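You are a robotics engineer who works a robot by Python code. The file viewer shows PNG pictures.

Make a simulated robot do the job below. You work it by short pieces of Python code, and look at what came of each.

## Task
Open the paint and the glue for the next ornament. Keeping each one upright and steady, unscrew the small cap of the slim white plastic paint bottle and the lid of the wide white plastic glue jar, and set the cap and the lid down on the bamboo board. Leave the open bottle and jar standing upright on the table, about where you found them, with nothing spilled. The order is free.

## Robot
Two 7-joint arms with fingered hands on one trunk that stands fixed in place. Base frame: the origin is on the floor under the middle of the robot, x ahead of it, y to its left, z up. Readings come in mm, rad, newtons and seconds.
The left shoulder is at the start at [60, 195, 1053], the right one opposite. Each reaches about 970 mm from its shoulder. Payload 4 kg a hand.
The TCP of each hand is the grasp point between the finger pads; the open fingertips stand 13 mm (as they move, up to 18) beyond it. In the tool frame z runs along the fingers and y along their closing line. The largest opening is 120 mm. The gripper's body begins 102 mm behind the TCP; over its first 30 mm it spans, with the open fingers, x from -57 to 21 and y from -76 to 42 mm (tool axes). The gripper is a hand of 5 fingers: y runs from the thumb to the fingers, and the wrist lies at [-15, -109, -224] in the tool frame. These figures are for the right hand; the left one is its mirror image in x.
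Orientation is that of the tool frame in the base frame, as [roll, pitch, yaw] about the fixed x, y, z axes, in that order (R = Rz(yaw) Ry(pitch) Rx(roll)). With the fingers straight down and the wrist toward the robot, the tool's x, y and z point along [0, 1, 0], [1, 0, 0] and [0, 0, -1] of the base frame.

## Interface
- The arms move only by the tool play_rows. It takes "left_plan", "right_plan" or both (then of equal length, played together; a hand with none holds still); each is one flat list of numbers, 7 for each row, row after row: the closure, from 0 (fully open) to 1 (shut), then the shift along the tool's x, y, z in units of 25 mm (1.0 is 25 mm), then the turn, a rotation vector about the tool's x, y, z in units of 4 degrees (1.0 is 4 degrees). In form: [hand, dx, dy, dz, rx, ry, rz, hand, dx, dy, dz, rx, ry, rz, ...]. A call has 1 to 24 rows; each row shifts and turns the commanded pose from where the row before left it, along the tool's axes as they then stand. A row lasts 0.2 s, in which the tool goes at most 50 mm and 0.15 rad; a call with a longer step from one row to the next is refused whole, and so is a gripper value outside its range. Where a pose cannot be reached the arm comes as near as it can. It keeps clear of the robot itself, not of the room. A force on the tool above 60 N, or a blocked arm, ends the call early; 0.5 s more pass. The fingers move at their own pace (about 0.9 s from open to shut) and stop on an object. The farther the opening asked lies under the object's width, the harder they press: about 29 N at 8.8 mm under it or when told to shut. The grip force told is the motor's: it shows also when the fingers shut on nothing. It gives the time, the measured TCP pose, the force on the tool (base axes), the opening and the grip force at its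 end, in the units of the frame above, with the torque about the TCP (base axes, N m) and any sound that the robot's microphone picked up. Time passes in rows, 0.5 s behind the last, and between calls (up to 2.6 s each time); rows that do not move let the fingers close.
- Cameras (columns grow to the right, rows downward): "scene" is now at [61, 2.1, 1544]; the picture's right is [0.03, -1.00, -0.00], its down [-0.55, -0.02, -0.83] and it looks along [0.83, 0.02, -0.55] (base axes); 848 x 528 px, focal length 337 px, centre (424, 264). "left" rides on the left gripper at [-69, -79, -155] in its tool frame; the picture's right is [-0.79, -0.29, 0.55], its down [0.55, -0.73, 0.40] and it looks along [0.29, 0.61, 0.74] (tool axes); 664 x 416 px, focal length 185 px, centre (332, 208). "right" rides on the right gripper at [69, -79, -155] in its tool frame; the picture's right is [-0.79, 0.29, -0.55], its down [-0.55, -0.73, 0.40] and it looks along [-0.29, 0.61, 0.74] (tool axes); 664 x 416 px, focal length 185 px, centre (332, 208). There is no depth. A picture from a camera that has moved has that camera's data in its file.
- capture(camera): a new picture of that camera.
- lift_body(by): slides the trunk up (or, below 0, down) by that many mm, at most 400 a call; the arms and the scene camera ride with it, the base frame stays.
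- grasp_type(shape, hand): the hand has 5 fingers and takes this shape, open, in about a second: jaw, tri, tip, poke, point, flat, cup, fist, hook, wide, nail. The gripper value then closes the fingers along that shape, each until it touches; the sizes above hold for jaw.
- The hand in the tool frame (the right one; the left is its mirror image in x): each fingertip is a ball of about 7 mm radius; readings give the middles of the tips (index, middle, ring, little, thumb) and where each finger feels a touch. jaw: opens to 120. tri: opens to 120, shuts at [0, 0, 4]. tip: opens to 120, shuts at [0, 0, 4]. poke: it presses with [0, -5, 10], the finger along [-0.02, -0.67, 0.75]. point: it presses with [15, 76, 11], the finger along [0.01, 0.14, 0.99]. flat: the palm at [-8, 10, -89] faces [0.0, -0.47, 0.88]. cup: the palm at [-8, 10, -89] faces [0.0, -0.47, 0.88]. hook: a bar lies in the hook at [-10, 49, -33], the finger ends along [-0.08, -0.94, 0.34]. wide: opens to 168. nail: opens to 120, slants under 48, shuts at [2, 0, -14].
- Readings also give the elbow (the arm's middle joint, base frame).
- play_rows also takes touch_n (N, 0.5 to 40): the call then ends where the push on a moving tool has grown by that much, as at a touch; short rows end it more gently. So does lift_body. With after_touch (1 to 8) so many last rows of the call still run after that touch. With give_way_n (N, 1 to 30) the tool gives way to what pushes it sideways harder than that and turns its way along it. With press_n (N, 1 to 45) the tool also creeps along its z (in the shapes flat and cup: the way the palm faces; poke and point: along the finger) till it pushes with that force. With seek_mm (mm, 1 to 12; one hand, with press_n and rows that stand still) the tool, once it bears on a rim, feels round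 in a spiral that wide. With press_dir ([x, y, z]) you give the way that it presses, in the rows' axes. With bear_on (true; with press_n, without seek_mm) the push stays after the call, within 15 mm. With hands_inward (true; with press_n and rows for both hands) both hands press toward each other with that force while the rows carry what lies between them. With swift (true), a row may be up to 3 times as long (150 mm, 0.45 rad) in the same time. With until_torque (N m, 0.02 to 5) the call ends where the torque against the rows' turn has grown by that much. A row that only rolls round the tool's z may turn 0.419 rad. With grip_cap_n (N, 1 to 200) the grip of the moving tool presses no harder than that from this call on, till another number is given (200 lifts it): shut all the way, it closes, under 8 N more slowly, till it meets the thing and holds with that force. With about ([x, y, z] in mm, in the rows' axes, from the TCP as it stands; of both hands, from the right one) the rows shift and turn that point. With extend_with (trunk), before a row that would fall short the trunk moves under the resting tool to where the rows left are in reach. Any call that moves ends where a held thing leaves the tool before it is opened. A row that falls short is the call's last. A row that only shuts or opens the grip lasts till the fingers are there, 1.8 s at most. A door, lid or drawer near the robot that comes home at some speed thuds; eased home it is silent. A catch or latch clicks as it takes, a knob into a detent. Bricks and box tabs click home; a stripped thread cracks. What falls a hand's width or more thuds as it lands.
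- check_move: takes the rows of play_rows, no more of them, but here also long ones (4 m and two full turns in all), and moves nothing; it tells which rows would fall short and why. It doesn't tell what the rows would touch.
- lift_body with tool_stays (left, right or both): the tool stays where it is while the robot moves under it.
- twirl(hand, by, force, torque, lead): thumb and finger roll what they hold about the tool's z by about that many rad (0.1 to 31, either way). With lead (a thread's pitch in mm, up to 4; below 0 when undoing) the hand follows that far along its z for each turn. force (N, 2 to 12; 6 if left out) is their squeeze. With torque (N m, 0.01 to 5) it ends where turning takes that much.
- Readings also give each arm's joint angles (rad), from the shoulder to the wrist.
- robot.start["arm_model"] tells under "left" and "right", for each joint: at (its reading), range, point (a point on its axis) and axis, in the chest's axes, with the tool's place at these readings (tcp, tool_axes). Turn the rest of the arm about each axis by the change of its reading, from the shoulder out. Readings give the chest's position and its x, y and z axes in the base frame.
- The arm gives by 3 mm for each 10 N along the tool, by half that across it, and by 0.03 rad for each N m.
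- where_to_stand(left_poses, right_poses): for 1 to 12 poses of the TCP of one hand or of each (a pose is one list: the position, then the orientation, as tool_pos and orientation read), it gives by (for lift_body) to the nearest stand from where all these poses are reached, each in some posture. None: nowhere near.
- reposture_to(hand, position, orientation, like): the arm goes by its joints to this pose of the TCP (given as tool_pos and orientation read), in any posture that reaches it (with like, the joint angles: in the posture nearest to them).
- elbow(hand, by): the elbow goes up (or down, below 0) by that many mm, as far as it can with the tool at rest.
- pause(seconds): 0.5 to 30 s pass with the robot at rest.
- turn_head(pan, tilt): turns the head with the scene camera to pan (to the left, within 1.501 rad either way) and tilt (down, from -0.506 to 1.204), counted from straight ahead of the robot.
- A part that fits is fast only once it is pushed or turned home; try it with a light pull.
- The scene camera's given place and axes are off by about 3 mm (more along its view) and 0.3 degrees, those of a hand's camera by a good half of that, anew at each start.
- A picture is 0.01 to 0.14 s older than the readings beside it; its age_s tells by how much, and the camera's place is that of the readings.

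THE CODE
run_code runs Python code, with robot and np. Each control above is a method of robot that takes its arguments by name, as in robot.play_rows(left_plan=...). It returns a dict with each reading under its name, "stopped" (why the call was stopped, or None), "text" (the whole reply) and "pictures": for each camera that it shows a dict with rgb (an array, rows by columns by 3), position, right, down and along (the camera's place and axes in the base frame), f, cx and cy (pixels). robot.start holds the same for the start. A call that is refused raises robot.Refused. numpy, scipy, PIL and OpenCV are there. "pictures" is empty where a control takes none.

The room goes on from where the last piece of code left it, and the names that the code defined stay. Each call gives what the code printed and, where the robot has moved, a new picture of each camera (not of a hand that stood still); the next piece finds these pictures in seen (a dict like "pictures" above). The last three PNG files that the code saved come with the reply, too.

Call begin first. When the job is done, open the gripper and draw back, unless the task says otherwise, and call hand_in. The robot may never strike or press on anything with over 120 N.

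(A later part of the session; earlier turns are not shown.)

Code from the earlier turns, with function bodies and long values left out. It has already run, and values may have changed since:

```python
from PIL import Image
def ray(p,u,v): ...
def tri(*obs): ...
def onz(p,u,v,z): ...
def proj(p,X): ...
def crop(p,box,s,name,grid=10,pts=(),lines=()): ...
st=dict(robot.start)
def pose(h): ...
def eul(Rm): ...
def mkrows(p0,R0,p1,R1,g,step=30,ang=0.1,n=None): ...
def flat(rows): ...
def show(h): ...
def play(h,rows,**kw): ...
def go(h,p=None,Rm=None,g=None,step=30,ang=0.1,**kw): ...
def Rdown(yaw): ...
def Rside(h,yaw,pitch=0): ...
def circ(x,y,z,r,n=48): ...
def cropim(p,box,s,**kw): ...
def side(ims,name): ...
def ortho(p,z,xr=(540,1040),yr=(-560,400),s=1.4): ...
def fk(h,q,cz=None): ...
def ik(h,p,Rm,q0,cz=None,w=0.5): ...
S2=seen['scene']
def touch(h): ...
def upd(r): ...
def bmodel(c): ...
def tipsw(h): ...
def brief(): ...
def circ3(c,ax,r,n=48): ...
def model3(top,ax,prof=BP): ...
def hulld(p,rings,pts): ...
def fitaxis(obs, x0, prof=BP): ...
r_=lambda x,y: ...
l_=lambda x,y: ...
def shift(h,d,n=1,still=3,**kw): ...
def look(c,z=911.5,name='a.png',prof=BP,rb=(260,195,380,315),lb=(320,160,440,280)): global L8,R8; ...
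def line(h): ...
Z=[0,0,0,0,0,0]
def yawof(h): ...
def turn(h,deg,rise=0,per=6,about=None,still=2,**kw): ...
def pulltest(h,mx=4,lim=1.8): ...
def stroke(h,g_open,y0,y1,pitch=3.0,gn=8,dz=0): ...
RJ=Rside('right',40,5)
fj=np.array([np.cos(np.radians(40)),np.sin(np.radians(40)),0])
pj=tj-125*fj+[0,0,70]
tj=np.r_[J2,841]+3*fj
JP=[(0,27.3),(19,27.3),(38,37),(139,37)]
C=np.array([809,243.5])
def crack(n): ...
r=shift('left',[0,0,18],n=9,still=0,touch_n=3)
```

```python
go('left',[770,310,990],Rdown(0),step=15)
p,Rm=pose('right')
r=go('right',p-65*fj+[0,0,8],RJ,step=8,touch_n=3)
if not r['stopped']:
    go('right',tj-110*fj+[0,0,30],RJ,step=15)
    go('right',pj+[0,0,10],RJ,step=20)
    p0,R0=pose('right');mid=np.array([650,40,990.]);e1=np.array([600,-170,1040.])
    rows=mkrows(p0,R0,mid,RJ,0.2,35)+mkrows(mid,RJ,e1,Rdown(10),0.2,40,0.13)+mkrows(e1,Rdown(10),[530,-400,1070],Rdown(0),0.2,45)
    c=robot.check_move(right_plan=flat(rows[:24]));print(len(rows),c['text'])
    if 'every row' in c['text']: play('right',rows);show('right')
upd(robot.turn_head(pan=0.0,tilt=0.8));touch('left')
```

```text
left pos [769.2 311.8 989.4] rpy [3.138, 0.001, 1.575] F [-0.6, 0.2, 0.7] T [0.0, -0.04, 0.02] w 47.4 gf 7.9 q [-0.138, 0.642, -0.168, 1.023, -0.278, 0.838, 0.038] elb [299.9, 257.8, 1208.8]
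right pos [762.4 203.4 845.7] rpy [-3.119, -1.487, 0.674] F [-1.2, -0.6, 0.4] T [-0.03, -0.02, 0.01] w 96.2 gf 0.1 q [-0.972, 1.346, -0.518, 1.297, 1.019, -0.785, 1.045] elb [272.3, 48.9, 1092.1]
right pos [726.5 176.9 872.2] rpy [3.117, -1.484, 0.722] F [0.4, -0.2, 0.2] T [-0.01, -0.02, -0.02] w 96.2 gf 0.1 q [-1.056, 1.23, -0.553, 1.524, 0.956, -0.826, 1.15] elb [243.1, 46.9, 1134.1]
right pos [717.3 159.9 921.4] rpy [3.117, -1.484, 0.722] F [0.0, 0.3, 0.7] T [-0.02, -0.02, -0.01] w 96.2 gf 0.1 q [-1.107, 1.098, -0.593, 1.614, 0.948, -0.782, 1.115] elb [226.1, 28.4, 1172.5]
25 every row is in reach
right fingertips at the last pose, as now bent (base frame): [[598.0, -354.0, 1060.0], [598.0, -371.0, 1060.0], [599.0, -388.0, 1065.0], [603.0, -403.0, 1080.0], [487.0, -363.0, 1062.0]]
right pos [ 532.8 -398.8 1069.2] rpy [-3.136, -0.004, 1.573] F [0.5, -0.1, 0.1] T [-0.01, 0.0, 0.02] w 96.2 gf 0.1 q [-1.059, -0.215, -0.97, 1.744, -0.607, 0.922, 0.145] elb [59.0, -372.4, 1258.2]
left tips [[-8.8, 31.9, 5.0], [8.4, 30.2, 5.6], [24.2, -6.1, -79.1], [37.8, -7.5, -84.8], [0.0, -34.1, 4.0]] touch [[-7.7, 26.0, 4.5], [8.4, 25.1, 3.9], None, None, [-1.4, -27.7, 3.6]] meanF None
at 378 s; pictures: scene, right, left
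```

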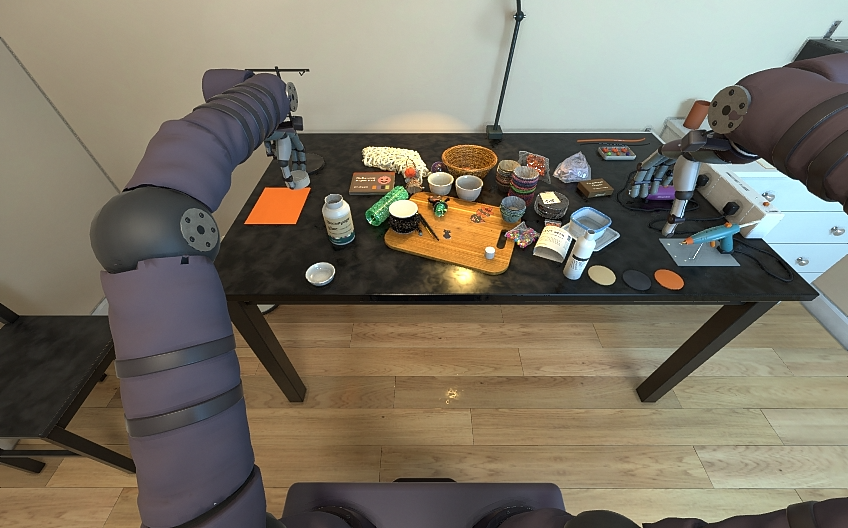

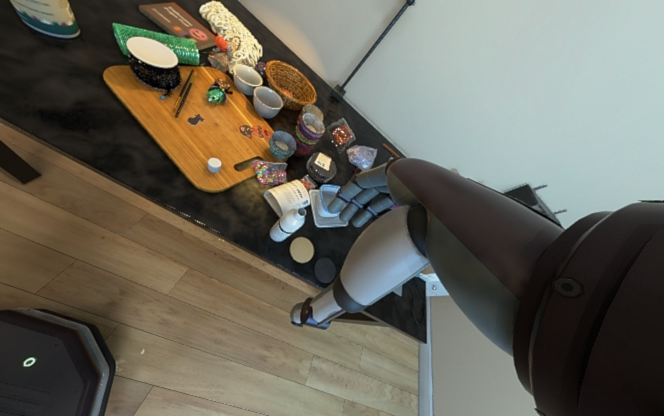

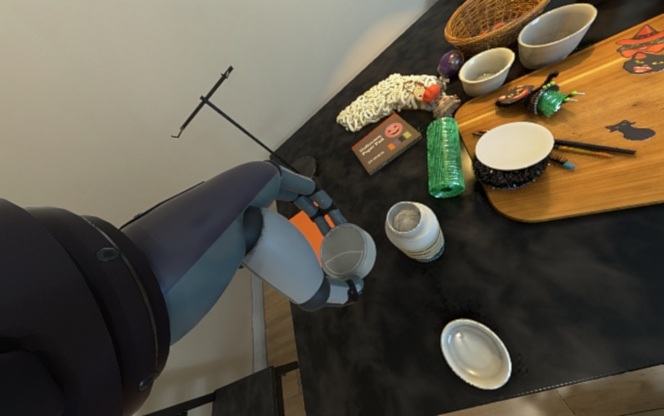

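```python
T=np.array([745,-100.])
p0,R0=pose('left');a=np.array([700,180,1000.]);b=np.r_[T,940];c_=np.r_[T,830]
rows=mkrows(p0,R0,a,Rdown(-5),1,25)+mkrows(a,Rdown(-5),b,Rdown(-22),1,28)+mkrows(b,Rdown(-22),c_,Rdown(-22),1,20)
c=robot.check_move(left_plan=flat(rows[:23]+mkrows(b-[0,0,0],Rdown(-22),b-[0,0,50],Rdown(-22),1,n=1)));print(len(rows),c['text'])
if 'every row' in c['text']:
    play('left',rows);show('left');touch('left')
L11=robot.capture(camera='left')['pictures']['left']
crop(L11,(250,150,470,350),5,'a.png',lines=[circ(*T,775,27.5)])
```

```text
23 every row is in reach
left fingertips at the last pose, as now bent (base frame): [[771.0, -120.0, 774.0], [777.0, -103.0, 774.0], [749.0, -75.0, 858.0], [753.0, -62.0, 863.0], [714.0, -87.0, 775.0]]
left pos [ 745.7 -100.   828.1] rpy [3.137, -0.001, 1.182] F [-0.4, -0.1, -0.6] T [0.03, -0.02, 0.0] w 47.1 gf 7.8 q [-0.599, 0.998, -0.176, 1.215, -0.436, 0.48, 0.386] elb [325.0, 85.9, 1160.8]
left tips [[-8.2, 31.2, 5.3], [7.5, 30.5, 5.6], [24.2, -6.1, -79.1], [37.8, -7.5, -84.8], [0.0, -32.6, 4.1]] touch [[-7.4, 25.8, 4.0], [6.9, 25.0, 5.4], None, None, [-0.3, -28.0, 2.5]] meanF None
at 384 s; pictures: scene, left, a.png
```

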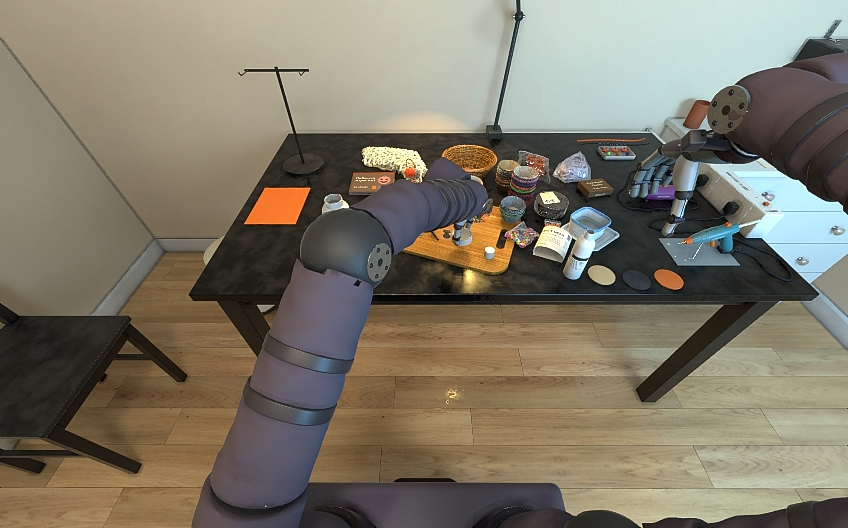

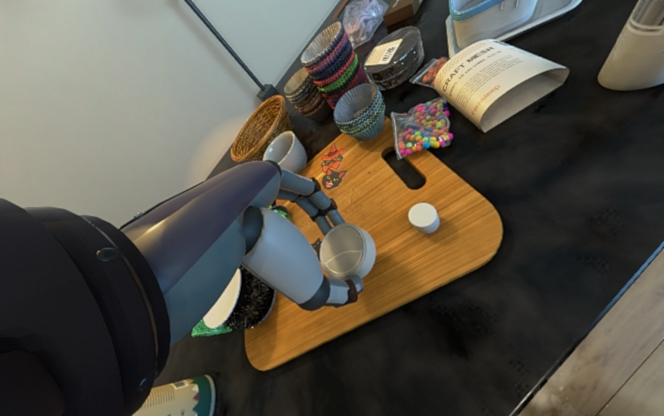

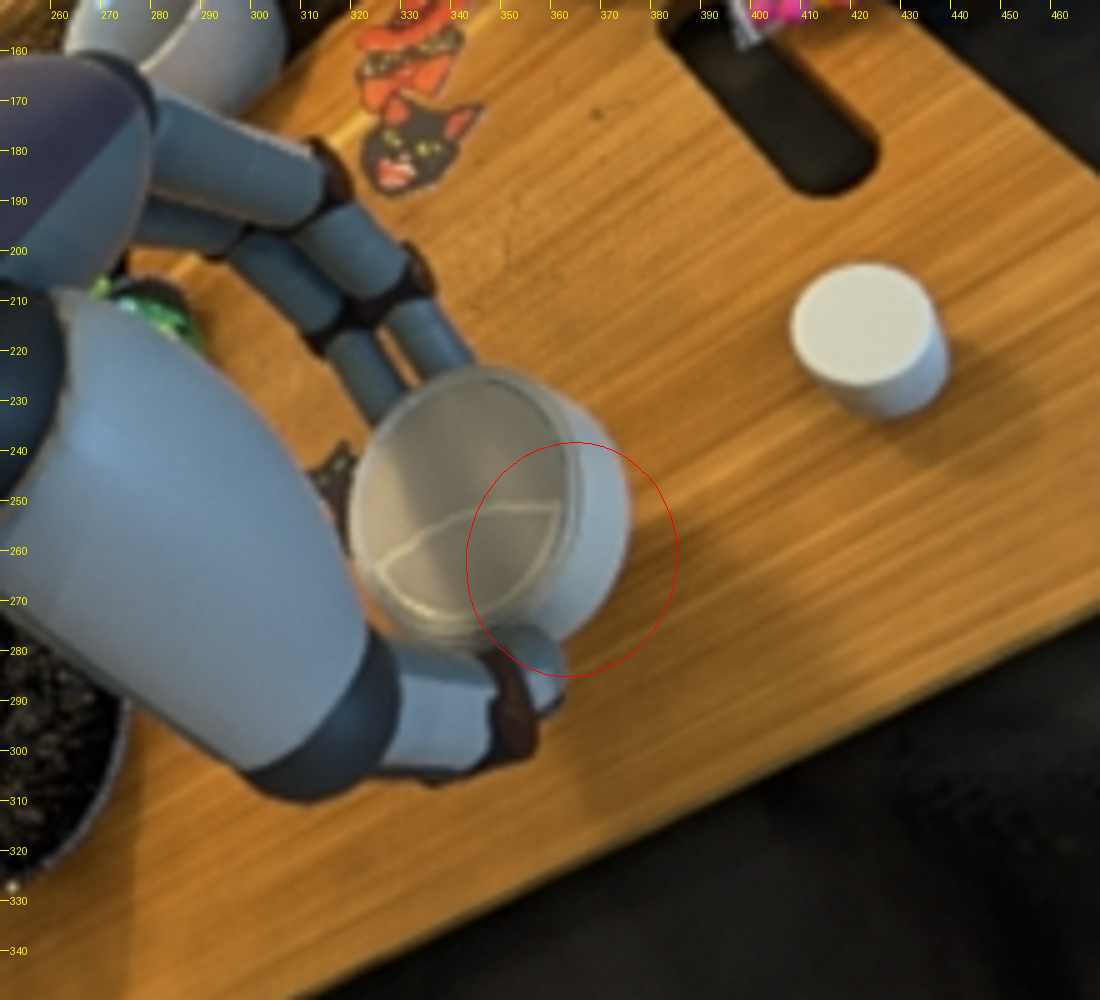

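```python
go('left',np.r_[T,804],Rdown(-22),step=8,touch_n=3)
p,Rm=pose('left')
r=play('left',mkrows(p,Rm,p-[0,0,22],Rm,1,1.0),touch_n=2);line('left')
play('left',[[1,*Z]]*3);line('left');touch('left')
if r['stopped'] and st['left_tool_pos'][2]<797:
    for g in(0.54,0.47,0.40):
        play('left',[[g,*Z]]*2);line('left')
    shift('left',[0,0,30],n=5,still=0)
    shift('left',[0,0,130],n=6,still=1);show('left')
L11=robot.capture(camera='left')['pictures']['left']
crop(L11,(300,180,480,340),5,'a.png')
```

```text
left pos [ 745.  -100.5  805.1] rpy [3.139, 0.001, 1.19] F [0.0, -0.7, -0.5] T [0.0, -0.01, 0.02] w 47.4 gf 8.3 q [-0.607, 1.028, -0.204, 1.236, -0.435, 0.433, 0.41] elb [328.9, 78.8, 1153.5]
STOPPED stopped in row 17 (left hand): the force on the tool changed by as much as was asked; the commanded pose now lies on the row's line, as far along as the tool got
l z 790.7 yaw -21.8 F None Tz 0.0 | hold F None T [0.01, 0.0, 0.0] w 47.5 8.5 tips [-8.6, 31.0, 5.5] [8.6, 30.5, 4.7] [-1.1, -33.2, 4.6]
l z 790.4 yaw -21.8 F [-0.17, 0.05, 0.88] Tz 0.02 | hold F [-0.06, -0.06, -0.18] T [-0.02, 0.0, -0.01] w 47.4 8.0 tips [-8.6, 31.0, 5.5] [8.6, 30.5, 4.7] [-1.1, -33.2, 4.6]
left tips [[-8.6, 31.0, 5.5], [8.6, 30.5, 4.7], [24.2, -6.1, -79.1], [37.8, -7.5, -84.8], [-1.1, -33.2, 4.6]] touch [[-8.2, 26.7, 4.4], [8.5, 24.3, 3.5], None, None, [-1.6, -28.3, 3.9]] meanF [-0.17, 0.05, 0.88]
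l z 790.1 yaw -21.8 F [-0.2, -0.18, 0.49] Tz 0.0 | hold F [-0.18, 0.02, 0.08] T [-0.01, 0.01, -0.02] w 55.4 0.0 tips [-8.8, 35.1, 5.1] [9.0, 35.1, 3.7] [0.1, -35.5, 4.2]
l z 790.2 yaw -21.8 F [0.33, -0.01, 0.43] Tz 0.0 | hold F [0.01, -0.03, -0.13] T [0.03, 0.02, -0.05] w 62.6 0.0 tips [-9.3, 38.3, 5.5] [9.1, 38.9, 3.9] [-0.1, -38.9, 3.2]
l z 790.2 yaw -21.8 F [0.06, 0.23, -0.31] Tz -0.01 | hold F [0.19, -0.12, -0.14] T [-0.03, 0.0, -0.02] w 71.5 0.0 tips [-9.1, 43.4, 4.3] [8.6, 42.8, 4.4] [-0.7, -44.2, 3.9]
left pos [744.7 -98.7 950.4] rpy [3.141, -0.001, 1.19] F [0.2, -0.9, -0.5] T [0.04, -0.02, -0.04] w 71.5 gf 0.1 q [-0.599, 0.923, -0.082, 0.995, -0.426, 0.789, 0.312] elb [311.3, 98.3, 1182.9]
at 396 s; pictures: scene, left, a.png
```

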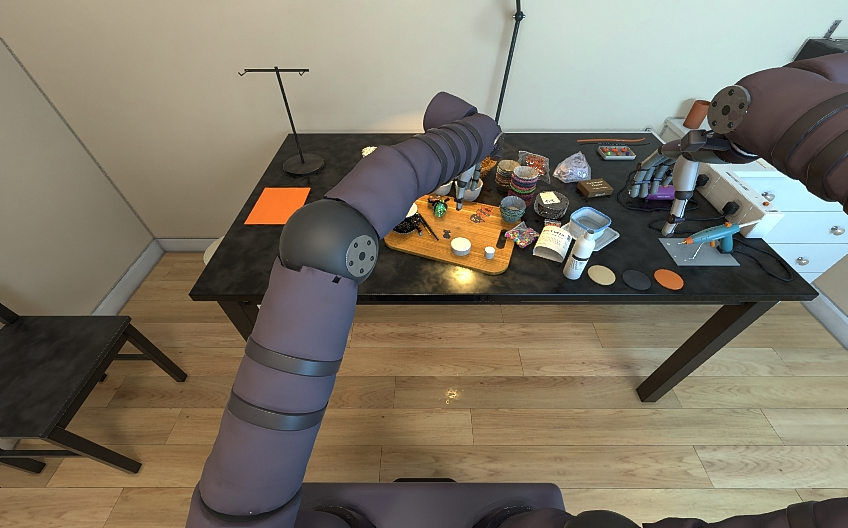

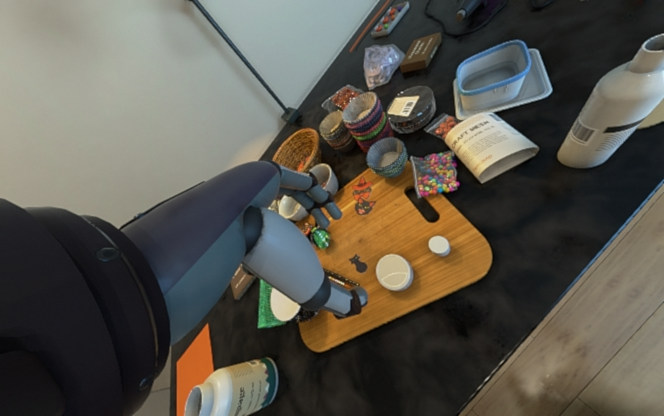

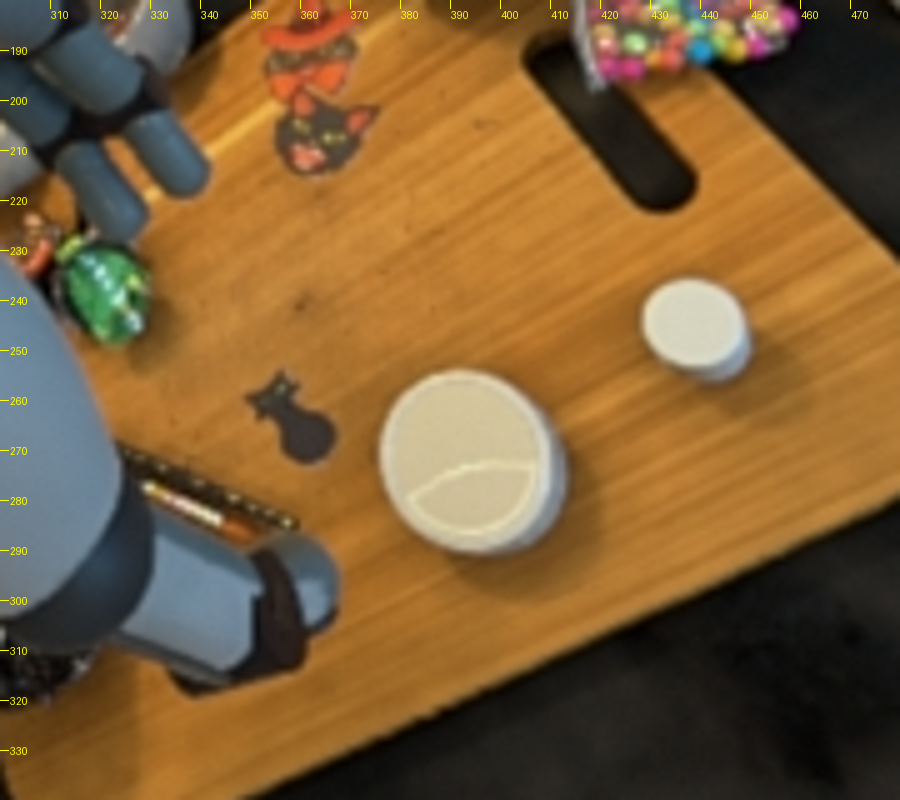

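```python
go('left',[650,0,1030],Rdown(-10),step=30)
go('left',[560,330,1060],Rdown(0),g=0,step=35)
play('right',[[0,*Z]]*2)
upd(robot.turn_head(pan=0.03,tilt=0.585))
upd(robot.pause(seconds=2))
SF=robot.capture(camera='scene')['pictures']['scene']
A=cropim(S2,(250,215,720,390),3,grid=0);Bm=cropim(SF,(250,215,720,390),3,grid=0)
im=Image.new('RGB',(A.width,A.height*2));im.paste(A,(0,0));im.paste(Bm,(0,A.height));im.save('a.png')
```

```text
left pos [ 651.4   -2.1 1029.8] rpy [-3.14, 0.003, 1.391] F [0.3, -0.2, 0.0] T [0.0, 0.0, -0.03] w 71.5 gf 0.1 q [-0.805, 0.496, -0.316, 1.492, -0.483, 0.766, 0.55] elb [205.7, 170.0, 1276.1]
left pos [ 559.4  332.9 1062.2] rpy [3.14, -0.001, 1.571] F [0.1, -0.3, -0.4] T [-0.01, -0.02, 0.01] w 116.4 gf 0.1 q [-0.597, -0.045, -0.508, 1.768, -0.494, 0.815, 0.195] elb [82.3, 322.8, 1283.8]
at 410 s; pictures: scene, right, left, _t.png, a.png
```

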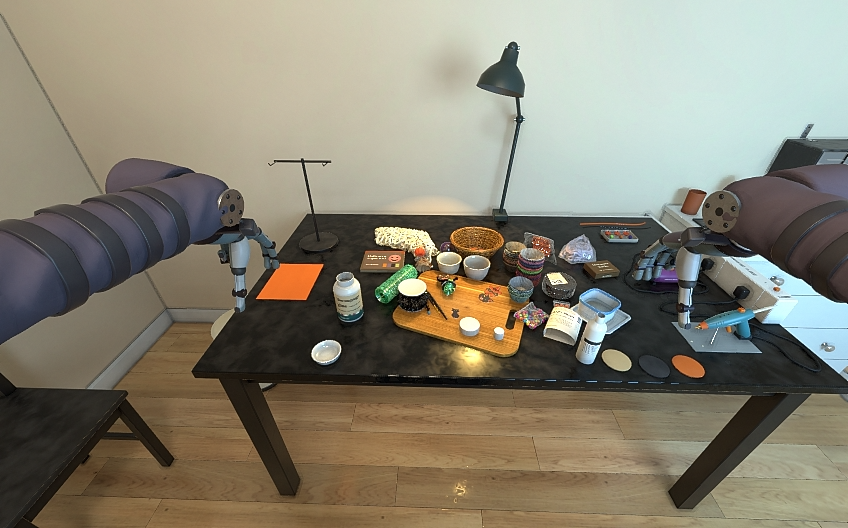

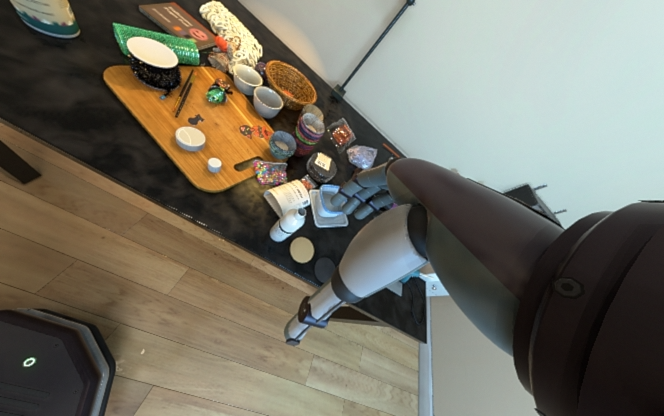

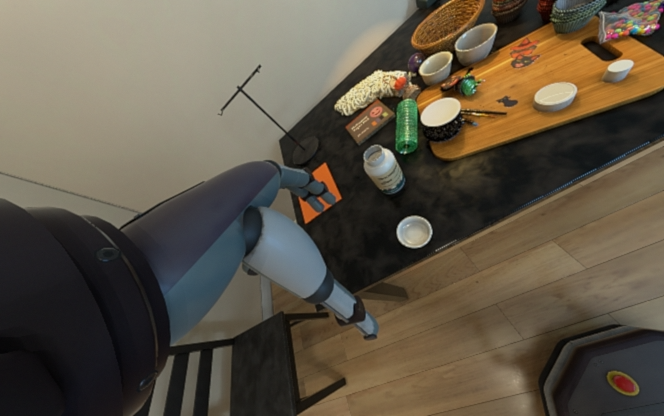

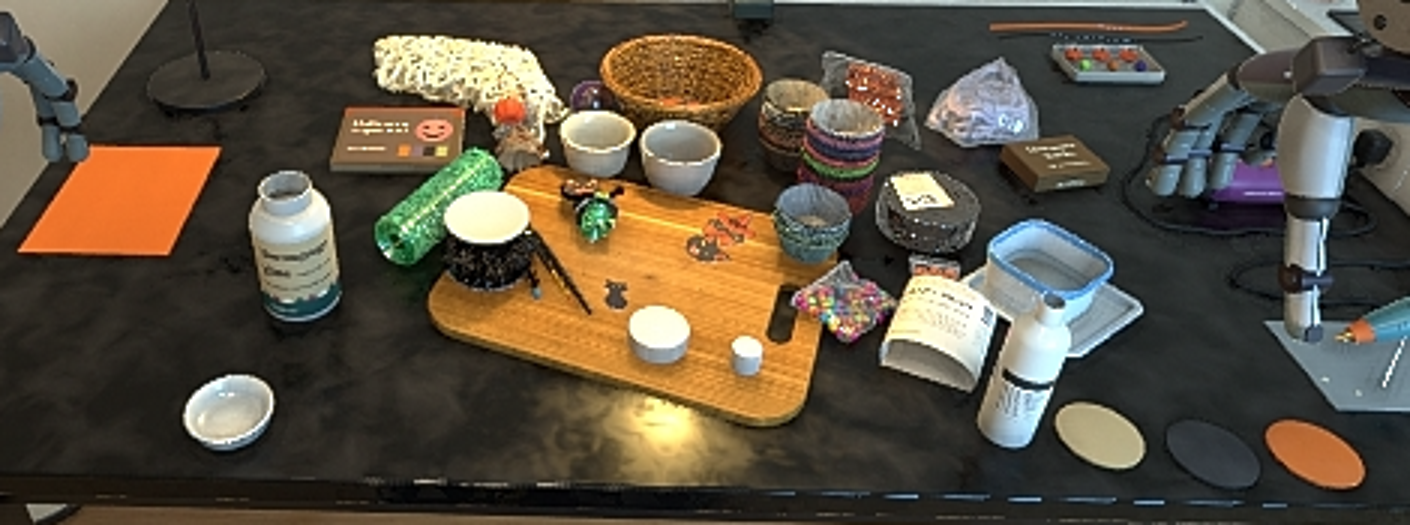

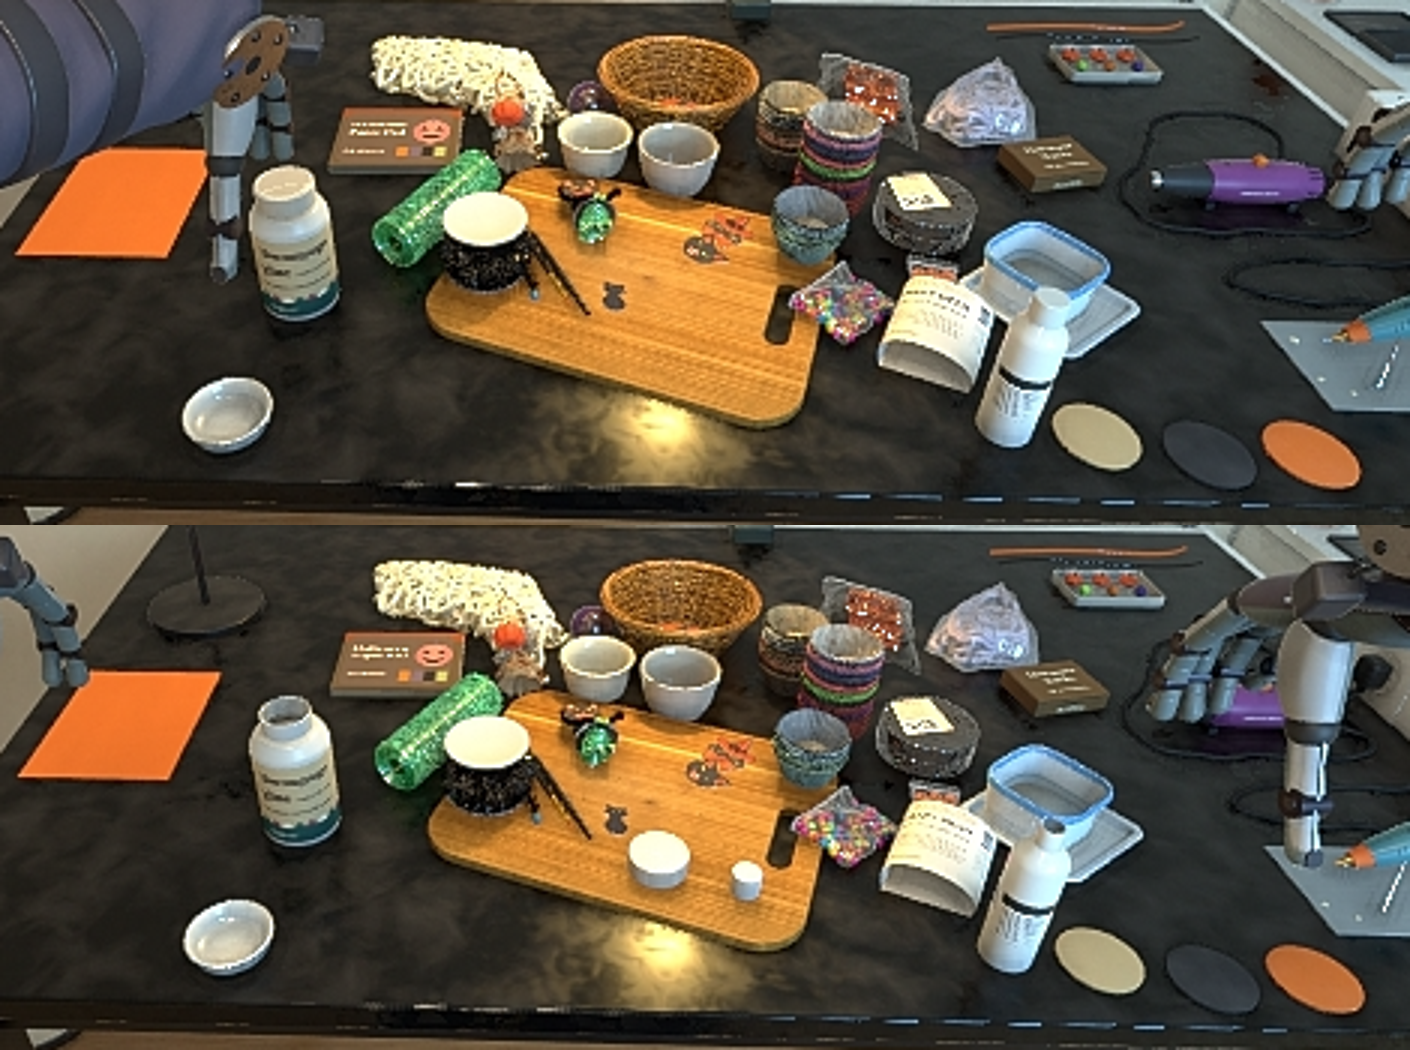

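Request:
hand_in()

```text
Handed in.
```

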